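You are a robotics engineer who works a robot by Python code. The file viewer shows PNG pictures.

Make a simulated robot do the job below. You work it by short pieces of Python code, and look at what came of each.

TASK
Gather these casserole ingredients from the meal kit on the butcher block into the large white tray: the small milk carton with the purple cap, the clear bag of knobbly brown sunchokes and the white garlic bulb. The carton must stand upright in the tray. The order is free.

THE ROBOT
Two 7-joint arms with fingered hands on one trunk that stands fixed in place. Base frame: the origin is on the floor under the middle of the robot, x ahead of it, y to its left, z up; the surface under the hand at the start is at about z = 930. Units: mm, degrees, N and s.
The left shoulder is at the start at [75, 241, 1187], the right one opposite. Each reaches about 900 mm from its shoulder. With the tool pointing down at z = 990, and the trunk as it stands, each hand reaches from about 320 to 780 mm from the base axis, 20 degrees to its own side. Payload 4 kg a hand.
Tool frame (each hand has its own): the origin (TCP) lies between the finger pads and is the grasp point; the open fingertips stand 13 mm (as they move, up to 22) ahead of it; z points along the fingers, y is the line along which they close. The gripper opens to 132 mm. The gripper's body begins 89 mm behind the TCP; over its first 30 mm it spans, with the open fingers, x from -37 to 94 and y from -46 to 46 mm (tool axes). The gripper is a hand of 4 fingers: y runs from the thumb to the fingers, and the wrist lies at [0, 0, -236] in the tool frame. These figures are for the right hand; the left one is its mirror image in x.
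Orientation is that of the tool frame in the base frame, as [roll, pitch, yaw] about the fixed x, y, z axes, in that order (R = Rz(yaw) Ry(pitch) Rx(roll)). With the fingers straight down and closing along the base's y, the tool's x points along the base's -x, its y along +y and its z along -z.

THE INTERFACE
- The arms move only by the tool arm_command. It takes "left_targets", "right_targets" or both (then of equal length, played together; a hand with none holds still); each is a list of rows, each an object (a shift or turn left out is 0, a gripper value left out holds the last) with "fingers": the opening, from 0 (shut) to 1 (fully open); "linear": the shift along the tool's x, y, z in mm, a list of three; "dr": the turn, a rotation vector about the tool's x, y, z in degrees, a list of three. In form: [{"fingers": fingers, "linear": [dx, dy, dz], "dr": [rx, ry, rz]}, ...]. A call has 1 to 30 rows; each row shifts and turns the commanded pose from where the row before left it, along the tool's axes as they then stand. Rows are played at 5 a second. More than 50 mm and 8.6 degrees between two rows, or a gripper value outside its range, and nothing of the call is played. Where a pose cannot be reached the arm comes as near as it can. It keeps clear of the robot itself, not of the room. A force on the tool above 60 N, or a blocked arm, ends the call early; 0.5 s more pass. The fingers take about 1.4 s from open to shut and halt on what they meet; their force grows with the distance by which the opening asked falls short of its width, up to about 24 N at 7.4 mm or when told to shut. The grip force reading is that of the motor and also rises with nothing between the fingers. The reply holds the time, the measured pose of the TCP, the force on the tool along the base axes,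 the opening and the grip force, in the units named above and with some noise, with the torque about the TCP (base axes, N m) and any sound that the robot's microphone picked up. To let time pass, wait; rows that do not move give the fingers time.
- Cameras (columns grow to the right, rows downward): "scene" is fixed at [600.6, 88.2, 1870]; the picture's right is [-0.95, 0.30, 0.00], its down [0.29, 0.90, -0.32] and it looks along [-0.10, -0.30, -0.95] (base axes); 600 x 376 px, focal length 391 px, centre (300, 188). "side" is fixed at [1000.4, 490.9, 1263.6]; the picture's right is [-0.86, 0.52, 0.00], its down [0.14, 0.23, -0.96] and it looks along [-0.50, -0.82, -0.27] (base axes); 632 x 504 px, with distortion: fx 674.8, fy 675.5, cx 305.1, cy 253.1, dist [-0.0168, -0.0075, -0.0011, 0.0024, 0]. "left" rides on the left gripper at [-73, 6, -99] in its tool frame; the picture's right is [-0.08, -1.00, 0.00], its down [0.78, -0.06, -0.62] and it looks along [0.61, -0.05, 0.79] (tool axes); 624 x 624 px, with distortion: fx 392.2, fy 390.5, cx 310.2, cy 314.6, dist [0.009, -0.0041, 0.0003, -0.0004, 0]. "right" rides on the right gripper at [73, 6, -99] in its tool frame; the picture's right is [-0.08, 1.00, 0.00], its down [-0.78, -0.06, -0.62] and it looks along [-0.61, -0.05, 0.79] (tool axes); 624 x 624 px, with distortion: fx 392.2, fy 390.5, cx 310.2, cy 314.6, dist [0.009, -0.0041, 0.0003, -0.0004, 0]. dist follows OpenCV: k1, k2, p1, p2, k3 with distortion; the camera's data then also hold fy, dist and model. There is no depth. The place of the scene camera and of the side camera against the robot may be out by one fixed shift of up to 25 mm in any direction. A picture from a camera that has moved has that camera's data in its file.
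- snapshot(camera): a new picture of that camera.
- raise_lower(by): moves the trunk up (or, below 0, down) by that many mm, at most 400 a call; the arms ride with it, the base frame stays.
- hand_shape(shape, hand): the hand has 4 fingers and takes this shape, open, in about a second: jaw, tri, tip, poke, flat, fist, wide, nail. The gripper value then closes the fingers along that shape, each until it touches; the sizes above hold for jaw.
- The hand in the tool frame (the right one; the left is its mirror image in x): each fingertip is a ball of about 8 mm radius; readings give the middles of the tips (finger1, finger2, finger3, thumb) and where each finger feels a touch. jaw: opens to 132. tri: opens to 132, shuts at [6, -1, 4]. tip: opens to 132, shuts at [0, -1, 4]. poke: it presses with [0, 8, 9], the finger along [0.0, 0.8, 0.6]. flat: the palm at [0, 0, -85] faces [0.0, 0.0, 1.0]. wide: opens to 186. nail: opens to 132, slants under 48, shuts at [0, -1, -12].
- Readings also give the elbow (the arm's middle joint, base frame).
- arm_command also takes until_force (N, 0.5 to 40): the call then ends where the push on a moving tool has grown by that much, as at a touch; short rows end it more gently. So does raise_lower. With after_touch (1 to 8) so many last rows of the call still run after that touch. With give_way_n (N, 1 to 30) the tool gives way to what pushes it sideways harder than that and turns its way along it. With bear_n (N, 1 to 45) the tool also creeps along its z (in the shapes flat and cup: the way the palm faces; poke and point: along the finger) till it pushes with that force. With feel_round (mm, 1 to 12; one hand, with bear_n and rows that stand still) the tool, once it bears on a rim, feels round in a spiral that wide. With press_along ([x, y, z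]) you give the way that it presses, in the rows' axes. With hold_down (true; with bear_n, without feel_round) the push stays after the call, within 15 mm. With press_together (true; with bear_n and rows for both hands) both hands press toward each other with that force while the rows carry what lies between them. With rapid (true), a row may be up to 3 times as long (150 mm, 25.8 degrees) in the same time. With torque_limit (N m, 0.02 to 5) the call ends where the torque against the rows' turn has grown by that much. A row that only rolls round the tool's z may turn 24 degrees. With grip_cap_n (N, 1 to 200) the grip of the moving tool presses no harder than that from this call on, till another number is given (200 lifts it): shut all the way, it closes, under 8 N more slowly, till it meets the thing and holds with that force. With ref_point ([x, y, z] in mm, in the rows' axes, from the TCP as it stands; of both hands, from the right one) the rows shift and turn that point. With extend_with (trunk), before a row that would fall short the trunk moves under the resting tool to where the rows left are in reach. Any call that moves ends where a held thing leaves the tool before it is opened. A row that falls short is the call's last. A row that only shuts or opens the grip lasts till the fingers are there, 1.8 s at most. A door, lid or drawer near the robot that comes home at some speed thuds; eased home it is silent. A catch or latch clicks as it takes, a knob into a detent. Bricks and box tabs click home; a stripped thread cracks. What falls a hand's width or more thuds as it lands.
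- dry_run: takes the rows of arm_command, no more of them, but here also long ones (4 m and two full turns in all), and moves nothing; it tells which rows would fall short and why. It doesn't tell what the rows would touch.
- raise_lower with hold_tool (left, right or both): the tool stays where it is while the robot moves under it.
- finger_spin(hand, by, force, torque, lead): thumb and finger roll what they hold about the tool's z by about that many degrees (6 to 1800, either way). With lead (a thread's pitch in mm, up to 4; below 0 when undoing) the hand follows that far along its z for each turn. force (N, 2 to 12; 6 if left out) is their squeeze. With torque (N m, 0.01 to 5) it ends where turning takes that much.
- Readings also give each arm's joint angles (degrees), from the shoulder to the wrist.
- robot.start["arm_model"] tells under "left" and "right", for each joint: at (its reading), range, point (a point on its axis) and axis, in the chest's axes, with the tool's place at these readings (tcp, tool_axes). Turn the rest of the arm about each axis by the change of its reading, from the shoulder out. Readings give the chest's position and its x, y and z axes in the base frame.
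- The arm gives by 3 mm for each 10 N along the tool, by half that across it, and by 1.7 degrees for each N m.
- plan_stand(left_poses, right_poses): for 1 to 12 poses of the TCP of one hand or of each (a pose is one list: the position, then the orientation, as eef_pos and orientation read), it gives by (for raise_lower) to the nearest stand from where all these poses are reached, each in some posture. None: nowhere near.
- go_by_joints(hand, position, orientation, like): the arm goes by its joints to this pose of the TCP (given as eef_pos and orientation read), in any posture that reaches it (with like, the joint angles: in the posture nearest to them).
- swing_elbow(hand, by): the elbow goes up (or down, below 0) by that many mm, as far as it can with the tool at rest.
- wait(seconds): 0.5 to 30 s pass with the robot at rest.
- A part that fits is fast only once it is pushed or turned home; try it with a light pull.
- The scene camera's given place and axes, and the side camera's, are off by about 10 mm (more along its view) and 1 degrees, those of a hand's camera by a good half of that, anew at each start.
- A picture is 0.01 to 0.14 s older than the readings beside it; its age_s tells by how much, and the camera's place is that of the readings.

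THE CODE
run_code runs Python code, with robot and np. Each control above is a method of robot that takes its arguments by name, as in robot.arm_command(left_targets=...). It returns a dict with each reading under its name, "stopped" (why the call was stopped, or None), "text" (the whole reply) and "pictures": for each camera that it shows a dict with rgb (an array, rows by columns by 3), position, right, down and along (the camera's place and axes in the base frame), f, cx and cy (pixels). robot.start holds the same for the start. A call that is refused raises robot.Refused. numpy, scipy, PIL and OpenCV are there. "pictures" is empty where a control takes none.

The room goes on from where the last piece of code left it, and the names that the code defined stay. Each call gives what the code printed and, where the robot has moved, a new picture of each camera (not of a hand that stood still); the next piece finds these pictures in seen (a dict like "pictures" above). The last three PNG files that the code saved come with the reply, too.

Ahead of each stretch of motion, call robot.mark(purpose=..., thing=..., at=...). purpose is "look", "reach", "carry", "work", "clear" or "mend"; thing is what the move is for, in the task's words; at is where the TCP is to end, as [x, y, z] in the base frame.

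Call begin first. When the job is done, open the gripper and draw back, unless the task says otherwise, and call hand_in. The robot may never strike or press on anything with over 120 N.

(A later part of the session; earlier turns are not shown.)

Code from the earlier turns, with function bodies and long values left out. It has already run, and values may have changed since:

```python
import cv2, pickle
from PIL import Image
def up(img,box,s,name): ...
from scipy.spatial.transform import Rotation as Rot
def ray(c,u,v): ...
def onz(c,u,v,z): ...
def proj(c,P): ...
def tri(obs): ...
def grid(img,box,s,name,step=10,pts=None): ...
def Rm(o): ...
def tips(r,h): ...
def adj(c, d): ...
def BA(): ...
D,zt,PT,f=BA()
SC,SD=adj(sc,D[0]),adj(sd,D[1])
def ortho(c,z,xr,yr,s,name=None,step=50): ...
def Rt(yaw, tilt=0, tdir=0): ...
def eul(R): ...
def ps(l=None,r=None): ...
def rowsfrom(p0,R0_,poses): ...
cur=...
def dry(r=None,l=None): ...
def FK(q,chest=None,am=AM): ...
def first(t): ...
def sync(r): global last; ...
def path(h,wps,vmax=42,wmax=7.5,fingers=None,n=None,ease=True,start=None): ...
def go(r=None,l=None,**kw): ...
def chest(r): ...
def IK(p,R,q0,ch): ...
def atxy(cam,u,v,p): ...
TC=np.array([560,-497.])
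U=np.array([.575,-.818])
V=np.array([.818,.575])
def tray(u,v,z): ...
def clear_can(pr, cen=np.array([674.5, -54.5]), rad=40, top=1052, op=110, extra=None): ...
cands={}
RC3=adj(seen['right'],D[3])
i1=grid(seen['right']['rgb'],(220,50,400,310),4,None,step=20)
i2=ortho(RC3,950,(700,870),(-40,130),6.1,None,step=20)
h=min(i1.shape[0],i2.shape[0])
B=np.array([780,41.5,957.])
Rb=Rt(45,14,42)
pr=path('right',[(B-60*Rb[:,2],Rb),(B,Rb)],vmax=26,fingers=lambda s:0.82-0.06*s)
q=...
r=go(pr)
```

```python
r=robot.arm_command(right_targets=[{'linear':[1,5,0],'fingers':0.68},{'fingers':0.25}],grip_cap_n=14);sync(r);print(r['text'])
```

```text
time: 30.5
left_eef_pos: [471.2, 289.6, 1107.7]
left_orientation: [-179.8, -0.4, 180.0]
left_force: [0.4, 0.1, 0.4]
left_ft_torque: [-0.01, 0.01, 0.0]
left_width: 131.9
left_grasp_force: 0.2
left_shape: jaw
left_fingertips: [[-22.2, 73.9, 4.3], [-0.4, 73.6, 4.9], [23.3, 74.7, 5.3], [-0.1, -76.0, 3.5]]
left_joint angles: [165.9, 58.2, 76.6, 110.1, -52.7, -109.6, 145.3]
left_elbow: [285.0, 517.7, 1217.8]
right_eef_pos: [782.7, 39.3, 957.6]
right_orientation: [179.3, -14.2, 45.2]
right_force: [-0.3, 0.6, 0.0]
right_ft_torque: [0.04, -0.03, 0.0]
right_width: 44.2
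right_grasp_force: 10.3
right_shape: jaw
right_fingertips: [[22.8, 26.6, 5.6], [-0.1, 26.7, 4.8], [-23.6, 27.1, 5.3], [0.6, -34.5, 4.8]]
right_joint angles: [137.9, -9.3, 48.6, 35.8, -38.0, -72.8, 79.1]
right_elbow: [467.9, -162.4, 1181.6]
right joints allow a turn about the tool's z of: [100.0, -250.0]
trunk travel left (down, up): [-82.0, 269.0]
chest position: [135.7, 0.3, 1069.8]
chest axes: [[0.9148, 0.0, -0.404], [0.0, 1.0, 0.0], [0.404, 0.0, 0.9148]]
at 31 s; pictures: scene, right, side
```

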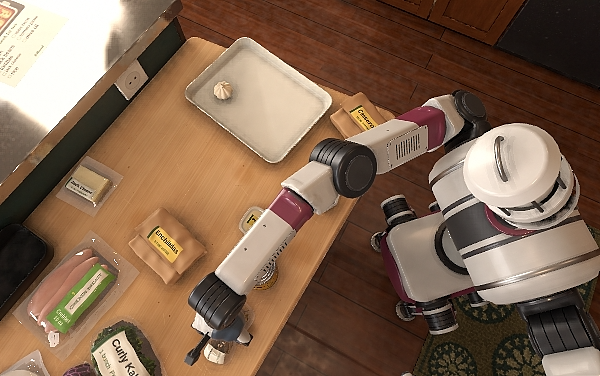

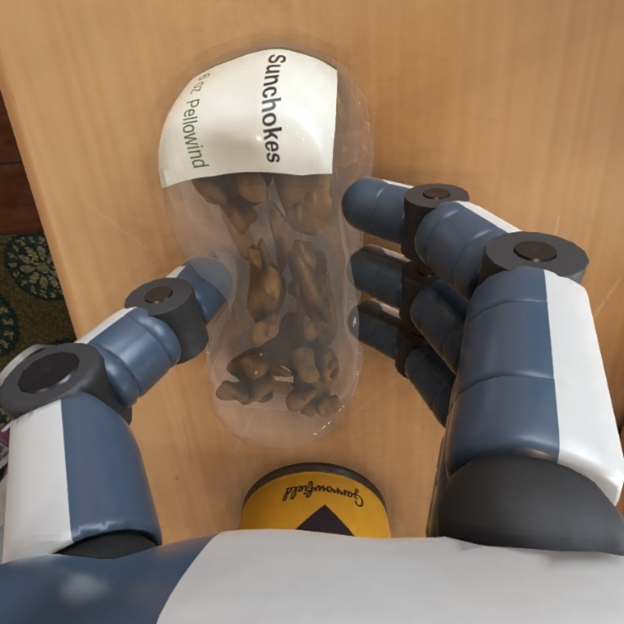

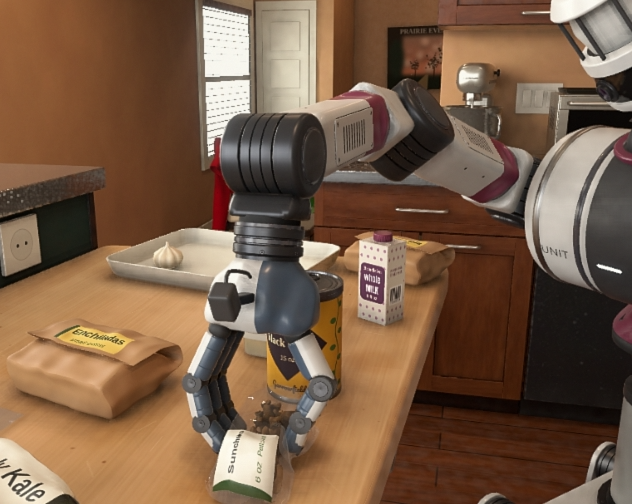

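```python
cmd=dict(cur)
Pb=tray(-22,0,962)
Lb=np.array([783,30,1105.]);Rl=Rt(45,20,40)
pr=path('right',[(cur['right'][0]+[0,0,80],Rt(45,15,42)),(Lb,Rl)],vmax=28)
d=first(dry(pr));print(len(pr),d)
assert d.startswith('every')
robot.mark(purpose='carry',thing='clear bag of sunchokes',at=[float(a) for a in Pb])
r=go(pr);print(r['text'])
```

```text
7 right hand would fall short: row 6 (row 6: the arm is stretched; short by 18.0 mm and 1.0 degrees; the last pose is in reach with the trunk moved by -50.0 mm; with extend_with the robot looks for a place from which the rows are in
Traceback (most recent call last):
  File "code30", line 7, in <module>
    assert d.startswith('every')
           ~~~~~~~~~~~~^^^^^^^^^
AssertionError
at 32 s; pictures: scene, right, side
```

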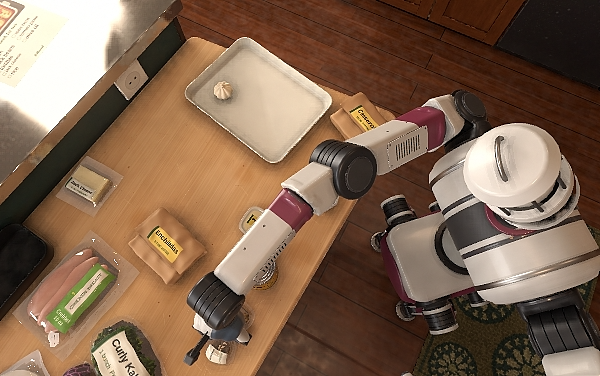

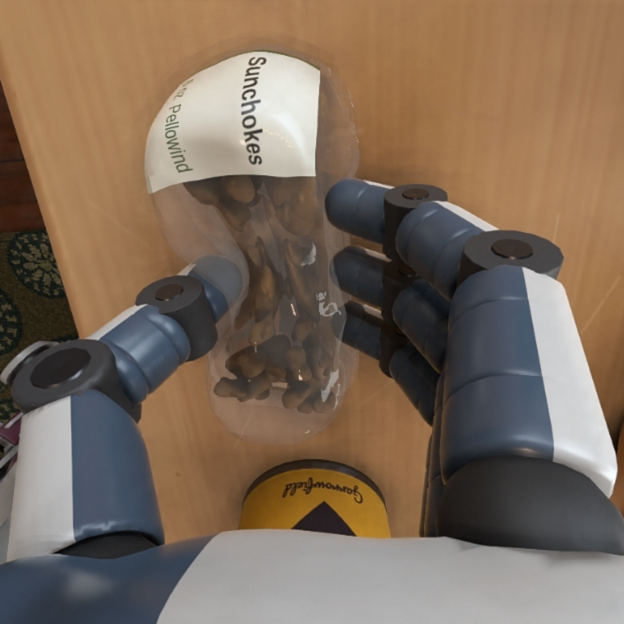

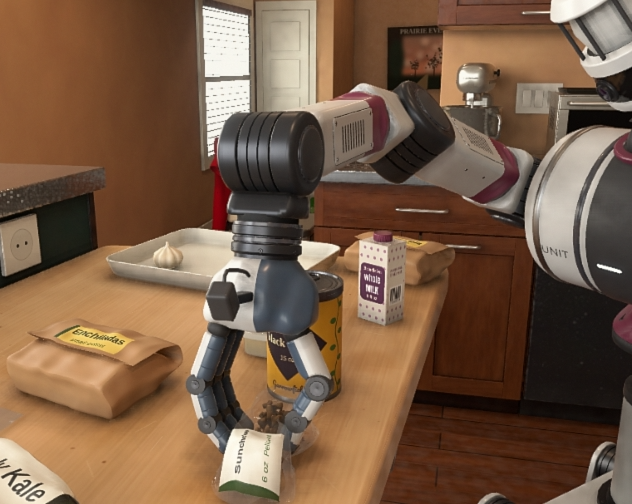

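```python
Lb=np.array([778,30,1110.]);Rl=Rt(45,24,36)
pr=path('right',[(cur['right'][0]+[-2,-2,75],Rt(45,17,40)),(Lb,Rl)],vmax=28)
d=first(dry(pr));print(len(pr),d)
assert d.startswith('every')
robot.mark(purpose='carry',thing='clear bag of sunchokes',at=[float(a) for a in Pb])
r=go(pr);print(r['text'])
```

```text
8 every row is in reach
time: 34.9
left_eef_pos: [470.9, 289.5, 1108.1]
left_orientation: [-179.8, -0.4, 180.0]
left_force: [0.2, 0.5, 0.5]
left_ft_torque: [0.01, -0.04, 0.01]
left_width: 131.9
left_grasp_force: 0.0
left_shape: jaw
left_fingertips: [[-22.2, 73.9, 4.3], [-0.4, 73.6, 4.9], [23.3, 74.7, 5.3], [-0.1, -76.0, 3.5]]
left_joint angles: [165.5, 58.2, 76.4, 110.1, -52.9, -109.4, 145.2]
left_elbow: [284.7, 516.4, 1223.0]
right_eef_pos: [777.4, 30.1, 1111.4]
right_orientation: [176.0, -23.3, 45.7]
right_force: [0.3, 0.2, -2.3]
right_ft_torque: [-0.07, 0.01, 0.0]
right_width: 30.4
right_grasp_force: 0.1
right_shape: jaw
right_fingertips: [[23.1, 17.2, 6.1], [0.5, 17.9, 5.3], [-22.8, 17.6, 4.7], [-0.2, -31.1, 4.0]]
right_joint angles: [149.6, -5.2, 55.7, 36.6, -39.9, -76.3, 79.9]
right_elbow: [435.8, -185.0, 1250.9]
right joints allow a turn about the tool's z of: [100.0, -250.0]
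trunk travel left (down, up): [-82.0, 269.0]
chest position: [134.2, 0.7, 1071.6]
chest axes: [[0.9168, 0.0001, -0.3993], [0.0, 1.0, 0.0001], [0.3993, -0.0001, 0.9168]]
at 35 s; pictures: scene, right, side
```

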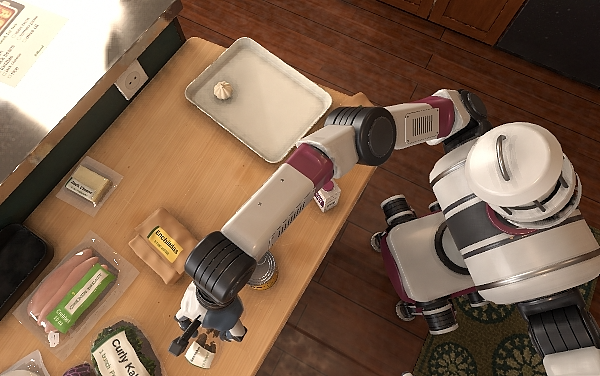

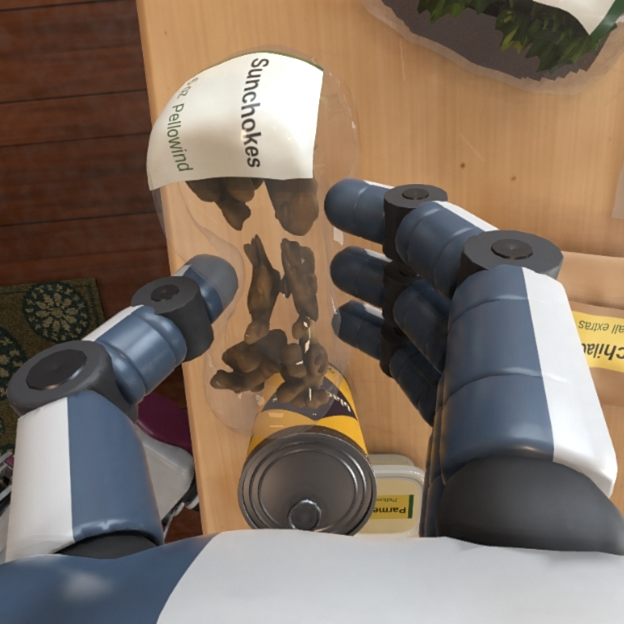

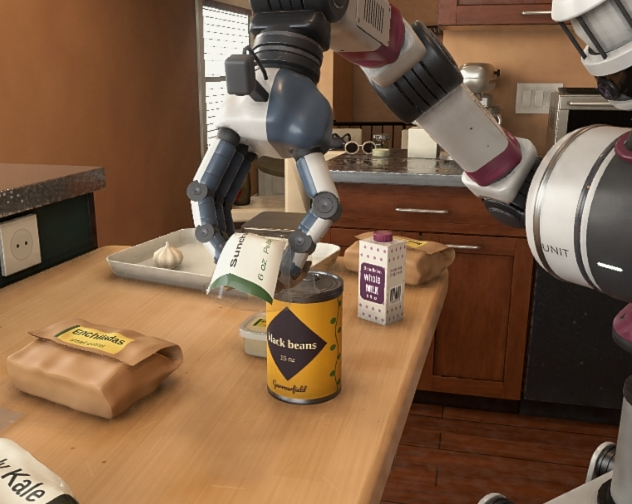

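```python
cmd=dict(cur)
gp,gR=np.array([782.7,39.3,957.6]),Rm([179.3,-14.2,45.2])
a=np.array([.707,.707,0]);b=np.array([-.707,.707,0])
bagpts=np.array([(np.array([781,42,930.])+i*a+j*b-gp)@gR for i in(-75,-40,0,40,75) for j in(-35,0,45)])
Rpb=Rt(35,14,32)
for x1,z1,t1 in ((775,1130,22),(770,1125,18),(785,1130,24)):
    w=[((x1,-170,z1),Rt(42,t1,25)),((660,-400,1085),Rt(37,15,30)),(tray(-22,0,1050),Rpb),(tray(-22,0,974),Rpb)]
    pb=path('right',w,vmax=34)
    cands[x1]=pb
    print(len(pb),clear_can(pb,op=50,extra=bagpts),first(dry(pb)))
for a_ in cands[775]:
    W=a_[0]+bagpts@a_[1].T;uv=np.c_[(W[:,:2]-TC)@U,(W[:,:2]-TC)@V]
    print(a_[0],round(W[:,2].min()),uv.min(0),uv.max(0))
print(onz(SC,222,91,951), (onz(SC,222,91,951)[:2]-TC)@np.c_[U,V])
```

```text
21 22.2 every row is in reach
21 22.4 every row is in reach
21 21.6 every row is in reach
[ 777.1   13.5 1112.9] 1071 [-351.5  395.8] [-248.6  554.3]
[ 775.9  -19.8 1115.5] 1074 [-324.1  375.8] [-222.4  533.8]
[ 773.7  -53.  1117.6] 1077 [-297.3  355.1] [-196.9  512.7]
[ 770.6  -86.2 1119. ] 1078 [-271.1  333.5] [-172.1  490.7]
[ 766.2 -119.2 1119.7] 1080 [-245.8  310.9] [-148.1  467.7]
[ 760.6 -152.1 1119.7] 1080 [-221.3  287.4] [-125.   443.8]
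[ 753.4 -184.7 1118.7] 1080 [-198.   262.8] [-103.2  418.8]
[ 744.5 -216.8 1116.6] 1079 [-176.2  237.1] [-82.8 392.6]
[ 733.7 -248.2 1113.4] 1077 [-156.1  210.1] [-64.2 365.2]
[ 720.7 -278.5 1108.7] 1073 [-138.2  181.9] [-47.7 336.6]
[ 705.7 -307.8 1102.9] 1069 [-122.3  152.8] [-33.4 306.9]
[ 689.7 -336.4 1096.9] 1064 [-107.6  123.2] [-20.2 276.7]
[ 672.2 -364.1 1090.5] 1059 [-94.5  93. ] [ -8.5 246. ]
[ 653.1 -390.6 1083.7] 1054 [-83.3  62.2] [  1.3 214.5]
[ 631.8 -415.2 1076.5] 1047 [-75.   30.8] [  8.3 182.4]
[ 607.5 -436.7 1068.7] 1040 [-70.8  -1.2] [ 11.2 149.8]
[ 582.  -454.7 1057.2] 1029 [-70.3 -32.2] [ 10.6 118.3]
[ 561.5 -469.1 1035.6] 1008 [-70. -57.] [10. 93.]
[ 550.2 -477.  1005.4] 978 [-70.3 -70.9] [10.2 79.3]
[ 547.6 -478.8  984. ] 956 [-70.4 -74.2] [10.2 76.1]
[ 547.4 -479.   974. ] 946 [-70.4 -74.5] [10.2 75.8]
[ 647.5 -545.4  951. ] [89.9 43.8]
at 35 s; pictures: scene, side
```

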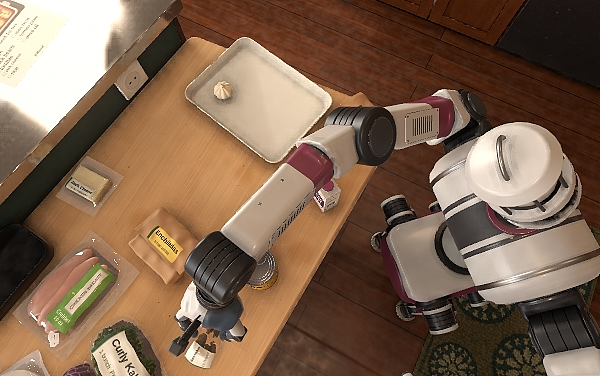

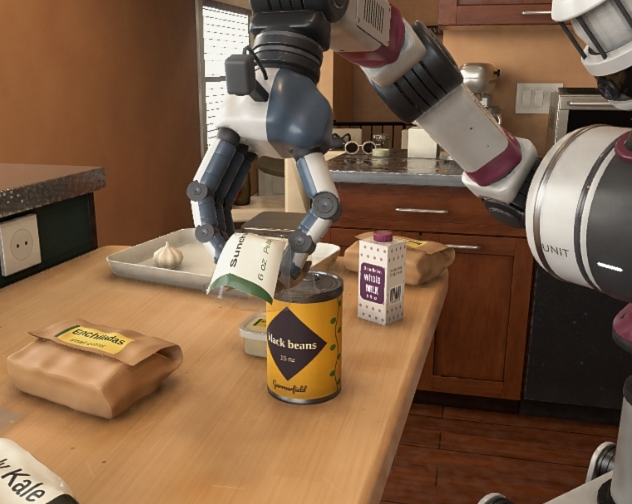

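```python
Pb=tray(-10,-4,961)
w=[((775,-170,1132),Rt(42,22,25)),((662,-405,1085),Rt(37,15,30)),(tray(-10,-4,1050),Rpb),(tray(-10,-4,973),Rpb)]
pb=path('right',w,vmax=34)
d=first(dry(pb));print(len(pb),d);assert d.startswith('every')
robot.mark(purpose='carry',thing='clear bag of sunchokes',at=[float(a) for a in Pb])
r=go(pb);print(r['stopped'],r['right_eef_pos'],r['right_width'],r['right_force'])
r1=r
if not r['stopped']:
    dz=(cur['right'][0][2]-959.5)/4
    st=[float(x) for x in cur['right'][1].T@np.array([0,0,-dz])]
    r=robot.arm_command(right_targets=[{'linear':st}]*4,until_force=3);sync(r)
print(r['text'])
```

```text
21 every row is in reach
None [552.5, -490.1, 971.1] 30.4 [0.8, 0.4, -1.4]
time: 42.0
left_eef_pos: [471.2, 289.6, 1107.6]
left_orientation: [-179.8, -0.4, 180.0]
left_force: [-0.6, -0.8, 0.5]
left_ft_torque: [0.02, -0.01, -0.01]
left_width: 131.9
left_grasp_force: 0.0
left_shape: jaw
left_fingertips: [[-22.2, 73.9, 4.3], [-0.4, 73.6, 4.9], [23.3, 74.7, 5.3], [-0.1, -76.0, 3.5]]
left_joint angles: [165.6, 58.2, 76.7, 110.1, -52.8, -109.6, 145.4]
left_elbow: [284.9, 517.8, 1221.9]
right_eef_pos: [554.8, -489.9, 966.7]
right_orientation: [179.4, -13.8, 35.2]
right_force: [0.1, -0.2, 1.2]
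right_ft_torque: [0.01, -0.02, -0.01]
right_width: 30.4
right_grasp_force: 0.8
right_shape: jaw
right_fingertips: [[23.1, 17.2, 6.1], [-0.5, 16.1, 4.6], [-22.8, 17.6, 4.7], [-0.4, -30.1, 3.7]]
right_joint angles: [153.6, 83.9, 69.2, 100.4, -78.6, -94.4, 72.4]
right_elbow: [207.7, -576.8, 1095.9]
right joints allow a turn about the tool's z of: [100.0, -240.0]
trunk travel left (down, up): [-82.0, 269.0]
chest position: [134.1, -0.4, 1070.8]
chest axes: [[0.9151, 0.0, -0.4032], [0.0, 1.0, 0.0], [0.4032, 0.0, 0.9151]]
stopped in row 4 (right hand): the force on the tool changed by as much as was asked; the commanded pose now lies on the row's line, as far along as the tool got
at 42 s; pictures: scene, right, side
```

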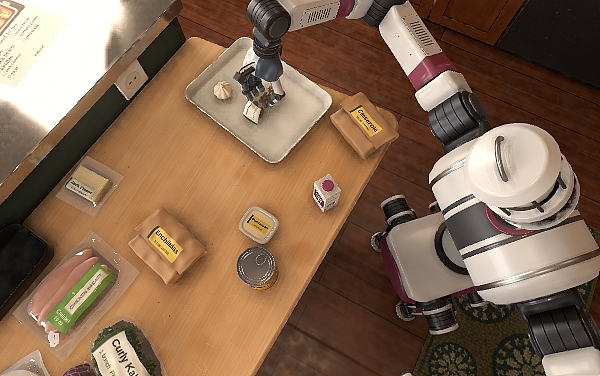

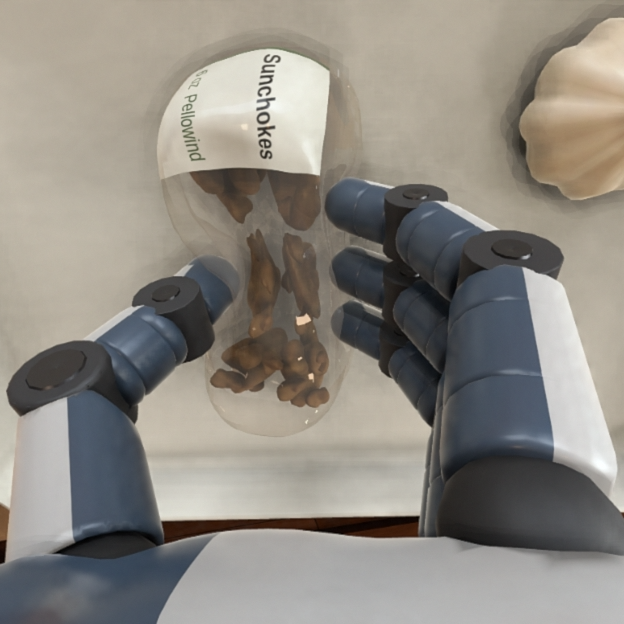

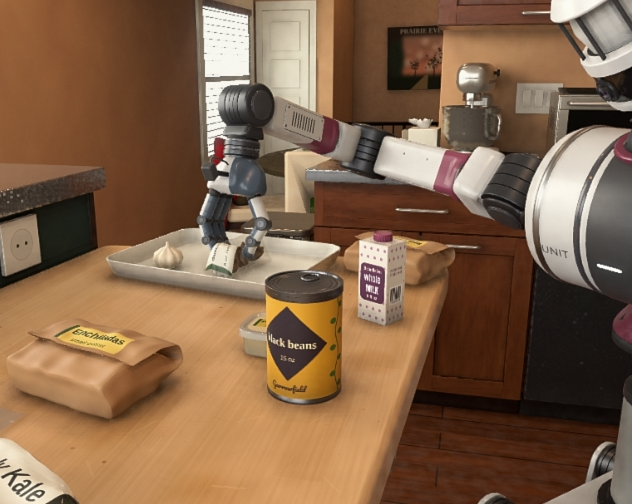

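```python
cmd=dict(cur)
A_,B_,C_=PT['A_top'],PT['B_top'],PT['C_top']
print('AB',np.linalg.norm((B_-A_)[:2]),np.degrees(np.arctan2(*(B_-A_)[[1,0]])),'CA',np.linalg.norm((A_-C_)[:2]),np.degrees(np.arctan2(*(A_-C_)[[1,0]])),(B_+C_)/2)
K=np.array([480,-180.5,1012.]);Rk=Rt(105)
Hk=np.array([480,-180.5,1088.])
w=[(cur['right'][0]+[-10,-6,100],Rt(38,10,32)),((500,-280,1105),Rt(88,0)),(Hk,Rk)]
pr=path('right',w,vmax=40,wmax=8,fingers=lambda s:0.68)
print(len(pr),first(dry(pr+[(K,Rk),(Hk,Rk),(tray(-102,-10,1070),Rt(115)),(tray(-102,-10,1015),Rt(115))])))
q=np.array(last['right_joint angles'])
for a in pr+[(K,Rk)]:
    q,e=IK(a[0],a[1],q,chest(last));print(a[0],q,round(e,1),FK(q,chest(last))[2][3])
```

```text
AB 46.249307548477425 -74.60092590360206 CA 39.35899436131661 16.038547680729533 [ 479.9 -180.9 1040.1]
12 every row is in reach
[ 552.6 -489.9  986.1] [154.9  82.2  70.2  98.8 -77.7 -97.3  72.1] 0.0 [ 215.7 -577.7 1104.4]
[ 546.9 -481.5 1023.7] [ 157.6   78.8   72.    96.7  -75.5 -103.    70.6] 0.0 [ 227.3 -572.7 1121.7]
[ 539.3 -459.4 1054.7] [ 159.6   75.1   73.5   96.5  -72.6 -107.4   68.5] 0.0 [ 239.7 -565.8 1140.3]
[ 531.5 -429.3 1073.8] [ 160.6   71.6   74.8   98.   -69.3 -109.7   66.4] 0.0 [ 251.3 -558.1 1156.4]
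[ 524.4 -397.5 1084. ] [ 160.8   68.5   75.8  100.1  -66.1 -110.5   64.4] 0.0 [ 262.3 -550.2 1169.7]
[ 517.5 -364.5 1089.6] [ 160.6   65.3   76.9  102.5  -63.2 -110.3   62.4] 0.0 [ 274.  -541.  1182.3]
[ 510.4 -329.8 1093.6] [ 160.3   61.7   78.2  104.8  -60.3 -109.6   60.6] 0.0 [ 287.1 -529.7 1195.5]
[ 502.9 -293.1 1095.7] [ 159.7   57.7   79.6  106.8  -57.5 -108.3   58.8] 0.0 [ 301.6 -515.6 1209. ]
[ 495.  -254.9 1095.6] [ 158.9   53.2   81.2  108.6  -55.1 -106.4   57.1] 0.0 [ 317.5 -498.6 1222.1]
[ 487.3 -216.6 1092.9] [ 158.    48.7   82.8  110.1  -53.2 -104.1   55.6] 0.0 [ 333.8 -479.4 1233.8]
[ 482.3 -191.9 1089.8] [ 157.3   45.6   83.9  110.9  -52.4 -102.3   54.7] 0.0 [ 344.4 -465.8 1240.5]
[ 480.  -180.5 1088. ] [ 156.9   44.2   84.4  111.2  -52.1 -101.4   54.3] 0.0 [ 349.4 -459.2 1243.2]
[ 480.  -180.5 1012. ] [151.2  47.1  80.7 120.4 -59.  -93.4  57.1] 0.0 [ 358.3 -472.7 1214.2]
at 43 s; pictures: scene, side
```

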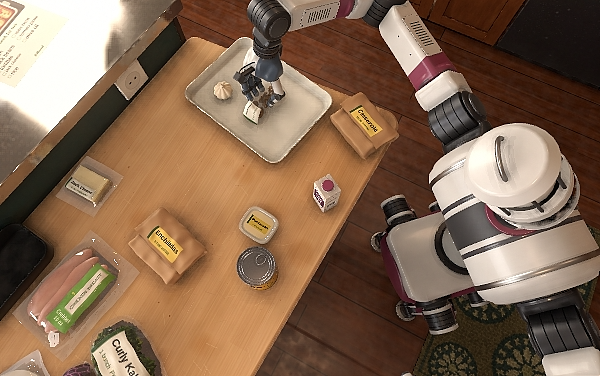

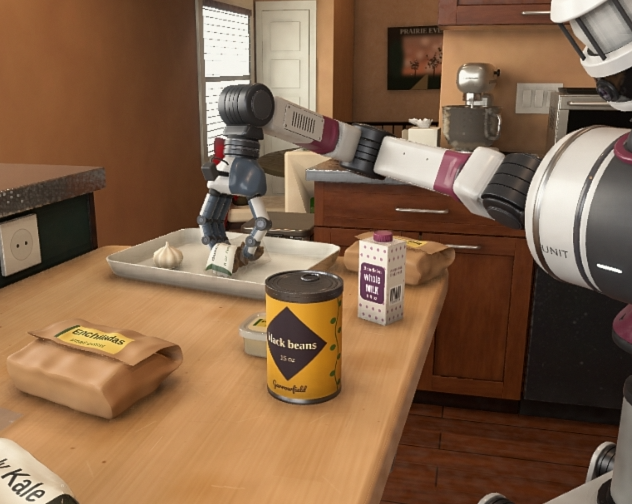

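```python
w=[(cur['right'][0]+[-14,-9,115],Rt(35,11,32)),((500,-280,1105),Rt(88,0)),(Hk,Rk)]
pr=path('right',w,vmax=40,wmax=8,fingers=lambda s:0.74-0.16*np.clip((s-.3)/.6,0,1))
d=first(dry(pr));print(len(pr),d);assert d.startswith('every')
robot.mark(purpose='clear',thing='clear bag of sunchokes',at=[float(a) for a in cur['right'][0]])
r=robot.arm_command(right_targets=[{'fingers':0.74}]);print(r['right_width'],r['stopped'],r['right_eef_pos'])
robot.mark(purpose='reach',thing='milk carton with the purple cap',at=[float(a) for a in K])
r=go(pr);print(r['text'])
```

```text
13 every row is in reach
94.1 None [554.6, -489.5, 966.4]
time: 47.5
left_eef_pos: [471.5, 289.7, 1107.5]
left_orientation: [-179.7, -0.4, -180.0]
left_force: [0.4, 0.2, 0.0]
left_ft_torque: [0.03, -0.03, -0.02]
left_width: 131.9
left_grasp_force: 0.1
left_shape: jaw
left_fingertips: [[-22.2, 73.9, 4.3], [-0.4, 73.6, 4.9], [23.3, 74.7, 5.3], [-0.1, -76.0, 3.5]]
left_joint angles: [166.0, 58.2, 76.8, 110.1, -52.7, -109.8, 145.4]
left_elbow: [285.9, 517.1, 1217.0]
right_eef_pos: [478.2, -178.8, 1088.9]
right_orientation: [-179.9, -0.1, 104.7]
right_force: [0.3, 0.6, 0.5]
right_ft_torque: [-0.02, 0.02, 0.02]
right_width: 76.4
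right_grasp_force: 0.0
right_shape: jaw
right_fingertips: [[22.3, 46.8, 5.3], [-0.2, 45.2, 5.4], [-22.9, 45.8, 4.4], [0.6, -48.0, 3.7]]
right_joint angles: [155.3, 44.3, 87.2, 111.3, -52.4, -102.8, 55.9]
right_elbow: [353.7, -457.7, 1235.1]
right joints allow a turn about the tool's z of: [120.0, -230.0]
trunk travel left (down, up): [-82.0, 269.0]
chest position: [136.0, 1.2, 1069.2]
chest axes: [[0.9135, 0.0, -0.4068], [0.0, 1.0, -0.0001], [0.4068, 0.0001, 0.9135]]
at 47 s; pictures: scene, right, side
```

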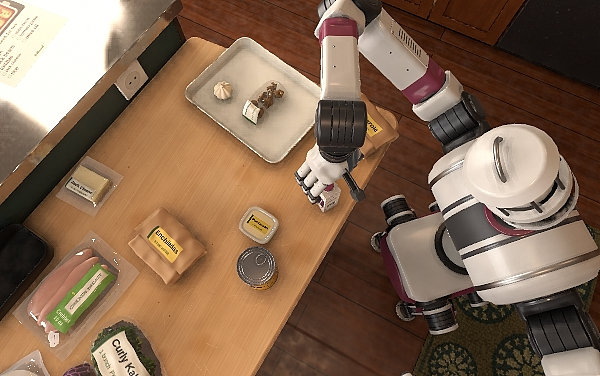

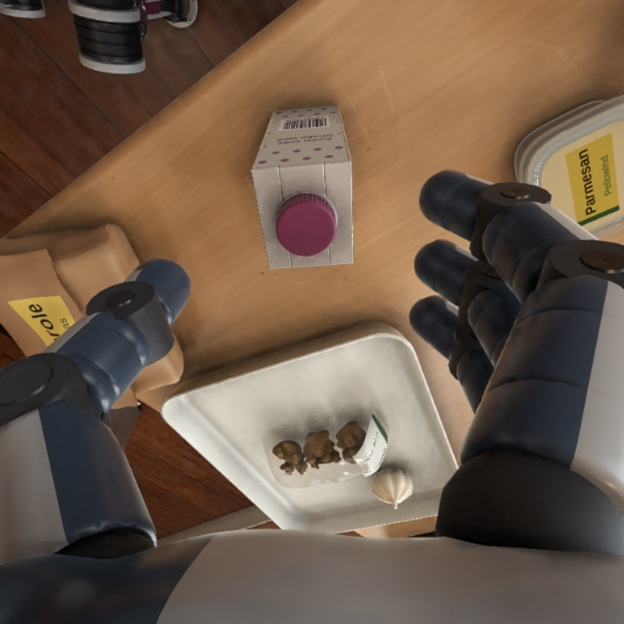

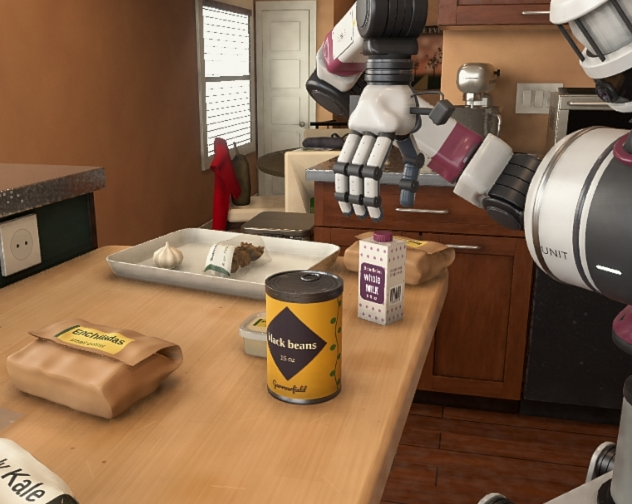

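```python
RC4=adj(seen['right'],D[3])
cs=np.array([onz(RC4,u,v,1040.5) for u,v in((251.5,170),(351.5,161.5),(353.5,263.5),(269,269))]);print(cs,cs.mean(0))
SCn=adj(seen['scene'],D[0])
im=ortho(SCn,945,(350,780),(-720,-270),2.2,None,step=50)
for u,v in((-102,-10),(0,0),(-102,-40),(-102,40)):
    p=tray(u,v,0);cv2.circle(im,(int((-270-p[1])*2.2),int((780-p[0])*2.2)),4,(255,0,0),-1)
Image.fromarray(im).save('a.png')
grid(seen['right']['rgb'],(150,310,470,540),4,'b.png',step=20,pts=proj(RC4,[tray(-102,-10,937),tray(-102,-40,937),tray(-102,40,937),tray(-145,0,937),tray(-60,0,937)]))
```

```text
[[ 454.7 -161.8 1040.5]
 [ 492.7 -151.8 1040.5]
 [ 504.5 -196.5 1040.5]
 [ 466.4 -206.3 1040.5]] [ 479.6 -179.1 1040.5]
at 47 s; pictures: a.png, b.png
```

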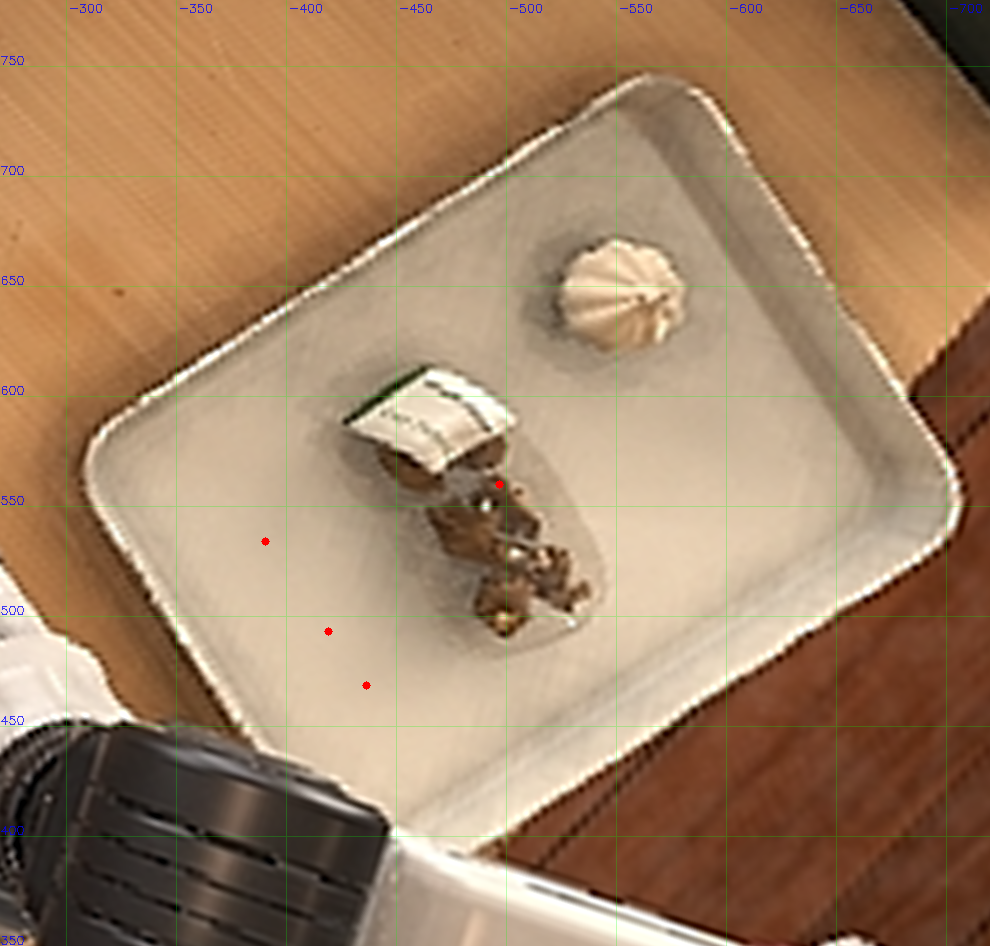

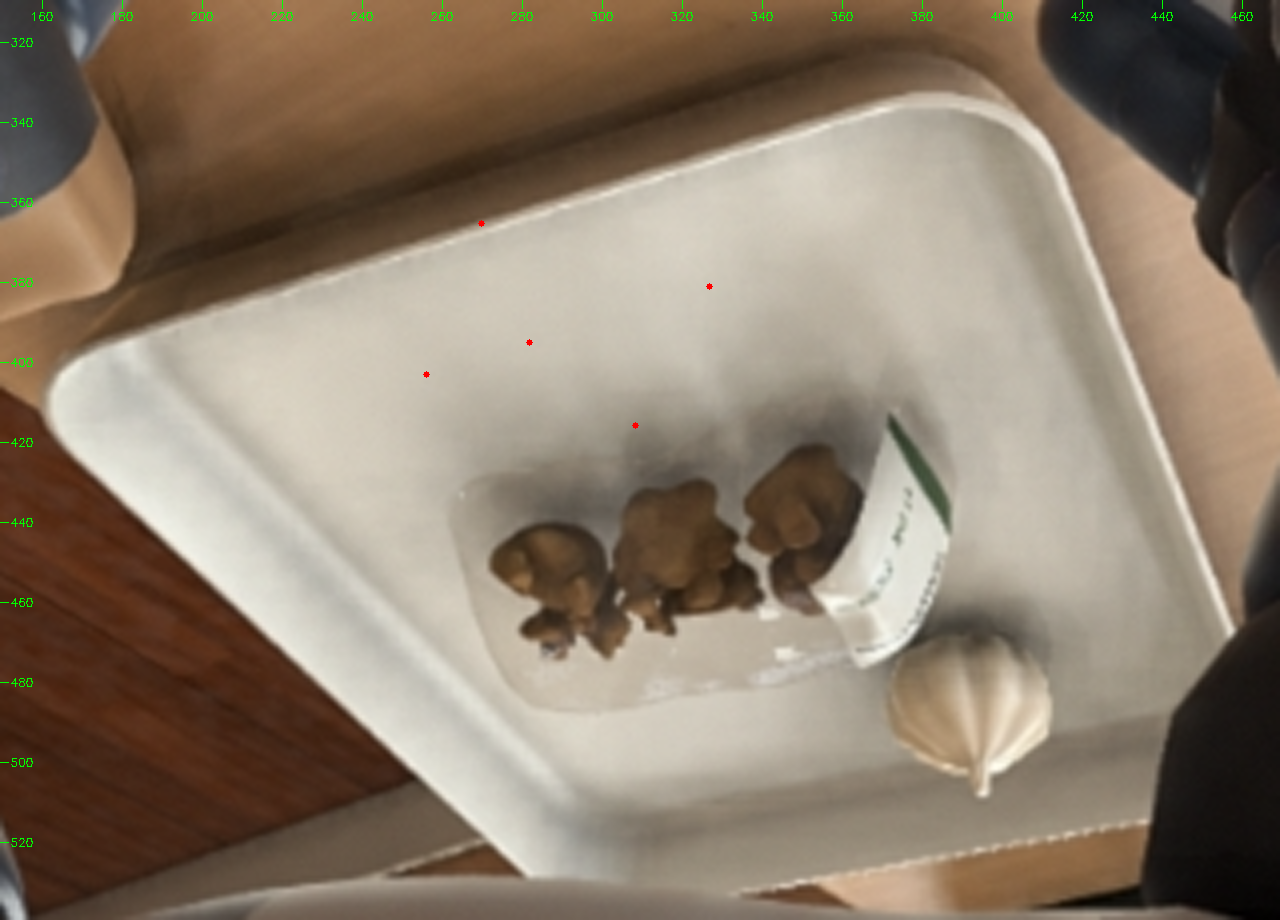

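```python
cmd=dict(cur)
K=np.array([480.2,-179.5,1010.])
pr=path('right',[(K,Rk)],vmax=24,fingers=lambda s:0.58-0.08*s)
robot.mark(purpose='reach',thing='milk carton with the purple cap',at=[float(a) for a in K])
r=go(pr);print(r['stopped'],r['right_eef_pos'],r['right_force'],r['right_width'])
pre=r
RC5=adj(robot.snapshot(camera='right')['pictures']['right'],D[3])
grid(RC5['rgb'],(0,0,624,624),1.5,'a.png',step=50,pts=proj(RC5,cs))
```

```text
None [480.8, -180.4, 1008.4] [-0.4, 0.0, -0.5] 66.0
at 49 s; pictures: scene, right, side, a.png
```

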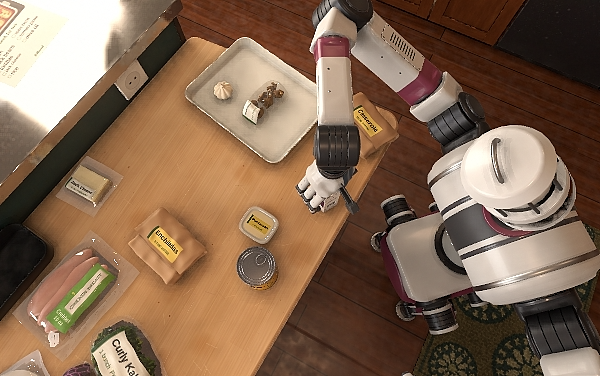

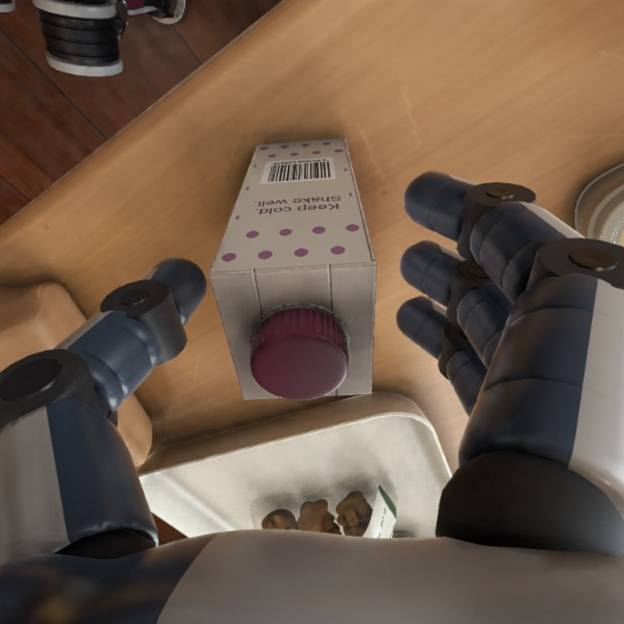

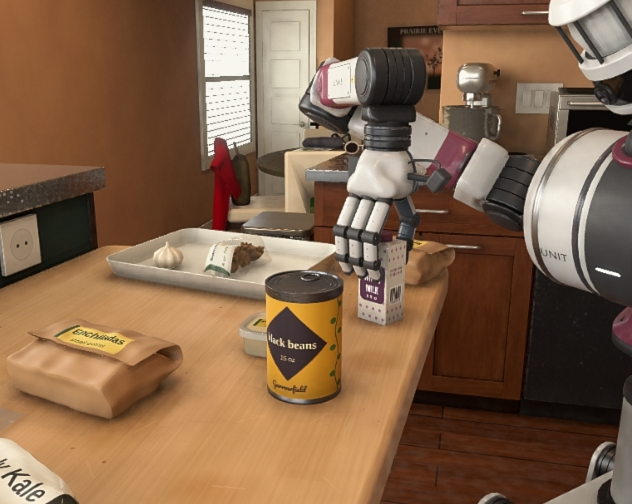

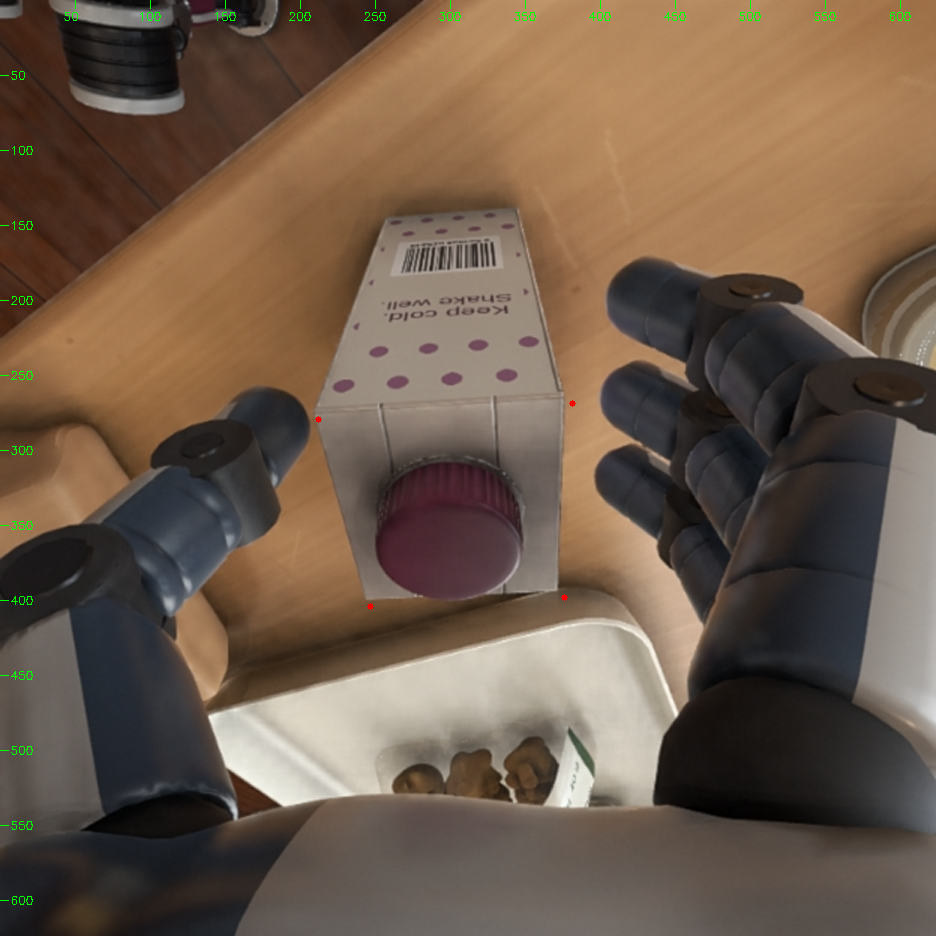

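```python
r=robot.arm_command(right_targets=[{'linear':[2,-0.7,0],'fingers':0.42},{'fingers':0.22}],grip_cap_n=12);sync(r);print(r['text'])
```

```text
time: 50.2
left_eef_pos: [471.2, 289.6, 1107.8]
left_orientation: [-179.8, -0.3, -180.0]
left_force: [1.0, -0.3, 0.7]
left_ft_torque: [0.0, -0.02, -0.01]
left_width: 131.9
left_grasp_force: 0.0
left_shape: jaw
left_fingertips: [[-22.2, 73.9, 4.3], [-0.4, 73.6, 4.9], [23.3, 74.7, 5.3], [-0.1, -76.0, 3.5]]
left_joint angles: [166.6, 58.2, 77.1, 110.0, -52.4, -110.1, 145.6]
left_elbow: [289.2, 516.7, 1216.1]
right_eef_pos: [479.8, -180.0, 1009.1]
right_orientation: [179.8, 0.3, 105.3]
right_force: [-0.2, -1.1, 0.4]
right_ft_torque: [-0.02, -0.03, 0.04]
right_width: 37.0
right_grasp_force: 11.9
right_shape: jaw
right_fingertips: [[23.1, 26.3, 4.4], [0.0, 26.4, 4.2], [-23.1, 26.2, 5.1], [0.4, -26.5, 3.7]]
right_touch: [[21.6, 20.3, 4.7], [0.1, 20.2, 5.5], [-23.1, 20.2, 5.4], [0.0, -20.4, 3.2]]
right_joint angles: [150.9, 47.3, 82.4, 121.3, -59.3, -94.1, 58.1]
right_elbow: [362.7, -472.9, 1208.7]
right joints allow a turn about the tool's z of: [120.0, -240.0]
trunk travel left (down, up): [-82.0, 269.0]
chest position: [137.5, 0.1, 1067.1]
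chest axes: [[0.9105, 0.0, -0.4135], [0.0, 1.0, 0.0], [0.4135, 0.0, 0.9105]]
at 50 s; pictures: scene, right, side
```

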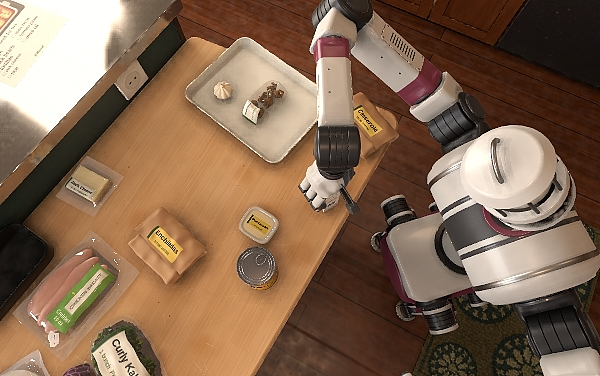

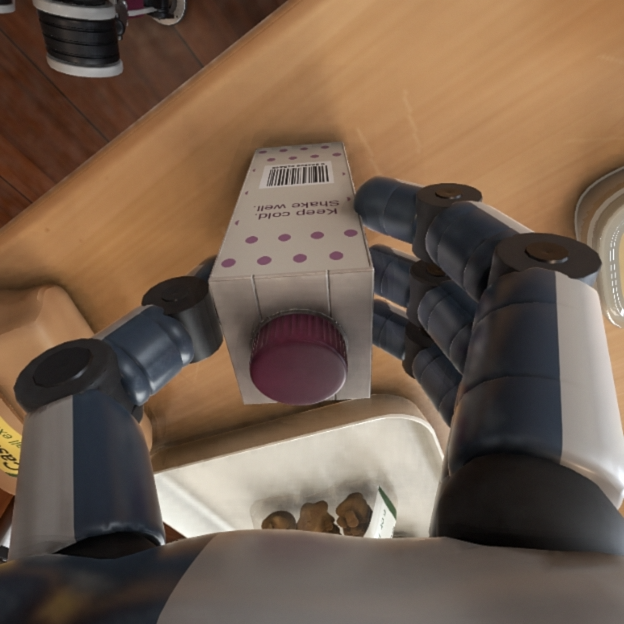

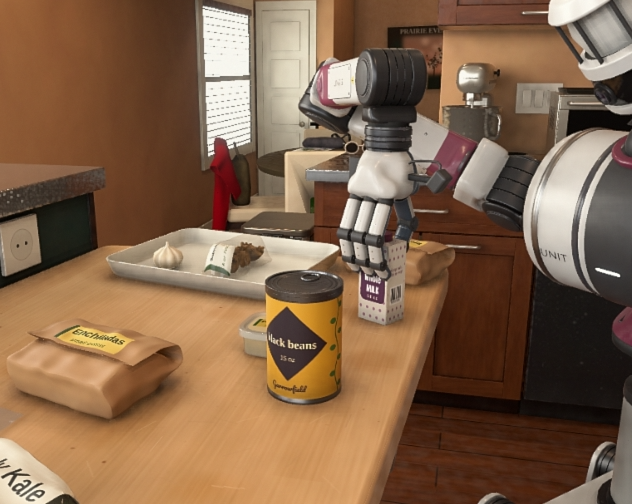

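```python
cmd=dict(cur)
Rq=Rot.from_euler('z',12,degrees=True).as_matrix()@cur['right'][1]
Pk=tray(-98,-25,1012.5)
w=[(cur['right'][0]+[0,0,72],cur['right'][1]),(tray(-98,-25,1088),Rq),(tray(-98,-25,1023),Rq)]
pk=path('right',w,vmax=28)
d=first(dry(pk));print(len(pk),d)
for a in pk: print(a[0],round((a[0][:2]-TC)@U))
assert d.startswith('every')
robot.mark(purpose='carry',thing='milk carton with the purple cap',at=[float(a) for a in Pk])
r=go(pk);print(r['stopped'],r['right_eef_pos'],r['right_orientation'],r['right_width'],r['right_force'],r['right_grasp_force'])
r1=r
if not r['stopped']:
    r=robot.arm_command(right_targets=[{'linear':[0,0,2.5]}]*7,until_force=2.5);sync(r)
print(r['text'])
```

```text
14 every row is in reach
[ 479.8 -181.1 1021.9] -305
[ 479.9 -190.9 1045.5] -296
[ 480.2 -209.7 1062.9] -281
[ 480.5 -233.  1073.7] -262
[ 480.9 -257.9 1080. ] -241
[ 481.2 -283.4 1083.3] -220
[ 481.5 -309.2 1084.6] -199
[ 481.9 -334.9 1084.3] -177
[ 482.2 -360.6 1082. ] -156
[ 482.6 -385.7 1076.5] -136
[ 482.9 -408.9 1065.6] -116
[ 483.1 -426.  1046.7] -102
[ 483.2 -430.7 1030.7] -98
[ 483.2 -431.2 1023. ] -98
None [484.2, -432.0, 1022.9] [179.6, 0.1, 117.3] 36.8 [0.4, 0.0, -2.3] 11.6
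time: 55.1
left_eef_pos: [471.1, 289.6, 1107.7]
left_orientation: [-179.8, -0.3, -179.9]
left_force: [-0.2, -0.5, 0.4]
left_ft_torque: [0.0, 0.01, -0.02]
left_width: 131.9
left_grasp_force: 0.0
left_shape: jaw
left_fingertips: [[-22.2, 73.9, 4.3], [-0.4, 73.6, 4.9], [23.3, 74.7, 5.3], [-0.1, -76.0, 3.5]]
left_joint angles: [166.7, 58.2, 76.6, 110.0, -52.4, -109.8, 145.4]
left_elbow: [286.5, 517.3, 1219.4]
right_eef_pos: [483.6, -432.4, 1013.3]
right_orientation: [179.5, 0.1, 117.3]
right_force: [0.5, -0.4, 0.2]
right_ft_torque: [0.01, 0.03, 0.04]
right_width: 36.3
right_grasp_force: 12.0
right_shape: jaw
right_fingertips: [[23.1, 26.3, 4.4], [0.0, 26.4, 4.2], [-22.6, 25.8, 6.0], [0.4, -26.5, 3.7]]
right_touch: [[21.5, 20.3, 5.3], [0.2, 20.7, 5.1], [-22.8, 19.1, 5.1], [0.0, -19.5, 4.0]]
right_joint angles: [161.3, 79.0, 70.8, 111.3, -71.6, -111.5, 7.1]
right_elbow: [225.7, -573.1, 1122.4]
right joints allow a turn about the tool's z of: [160.0, -180.0]
trunk travel left (down, up): [-79.0, 272.0]
chest position: [137.0, -0.3, 1067.5]
chest axes: [[0.9118, 0.0, -0.4107], [0.0, 1.0, 0.0001], [0.4107, -0.0001, 0.9118]]
stopped in row 6 (right hand): the force on the tool changed by as much as was asked; the commanded pose now lies on the row's line, as far along as the tool got
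at 55 s; pictures: scene, right, side
```

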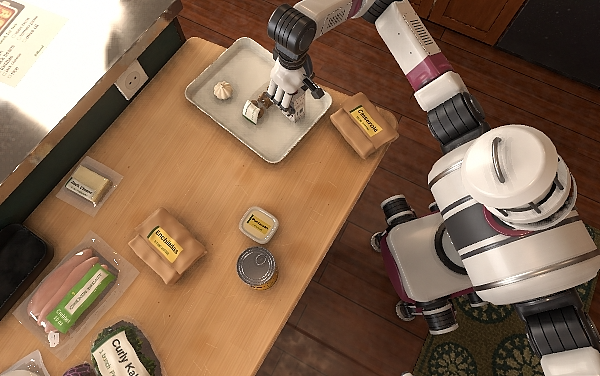

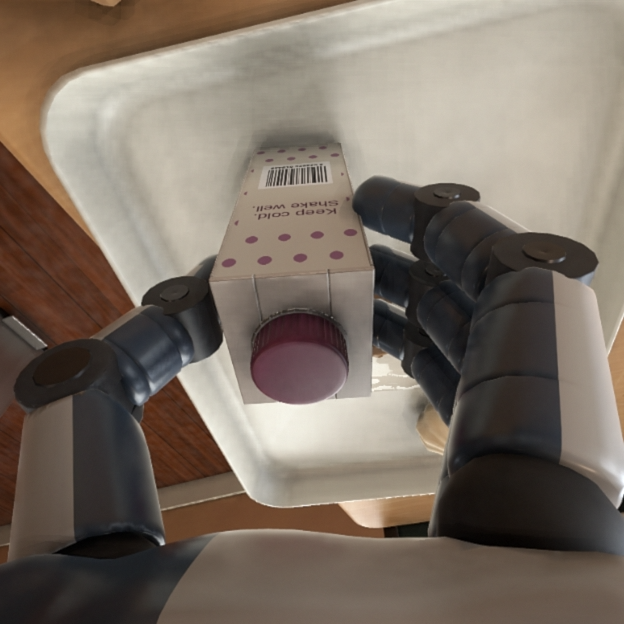

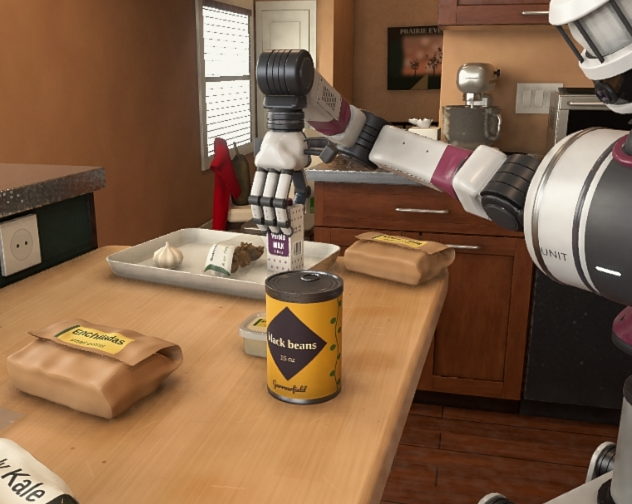

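```python
cmd=dict(cur)
p=cur['right'][0]
E=p+[25,0,150]
w=[(p+[0,0,85],Rt(117,2,-30)),(E,Rt(117,14,-30))]
pr=path('right',w,vmax=28,fingers=lambda s:0.62+0.38*np.clip((s-.15)/.7,0,1))
d=first(dry(pr));print(len(pr),d)
for a in pr: print(a[0])
assert d.startswith('every')
robot.mark(purpose='clear',thing='milk carton with the purple cap',at=[float(a) for a in E])
r=robot.arm_command(right_targets=[{'fingers':0.6}]);print(r['right_width'],r['stopped'],r['right_eef_pos'])
r=go(pr);print(r['text'])
```

```text
8 right hand would fall short: row 4, 5, 6 (row 4: joint 1, 6 at its end (1 is at the shoulder); short by 25.0 mm and 2.0 degrees; another posture of the arm reaches the last pose; with extend_with the robot looks for a place from w
[ 483.7 -432.4 1025.2]
[ 484.7 -432.4 1048.8]
[ 486.9 -432.4 1072.4]
[ 490.3 -432.4 1095.9]
[ 495.  -432.4 1119.1]
[ 501.2 -432.4 1142. ]
[ 506.1 -432.4 1156.6]
[ 508.6 -432.4 1163.3]
Traceback (most recent call last):
  File "code40", line 9, in <module>
    assert d.startswith('every')
           ~~~~~~~~~~~~^^^^^^^^^
AssertionError
at 55 s; pictures: scene, side
```

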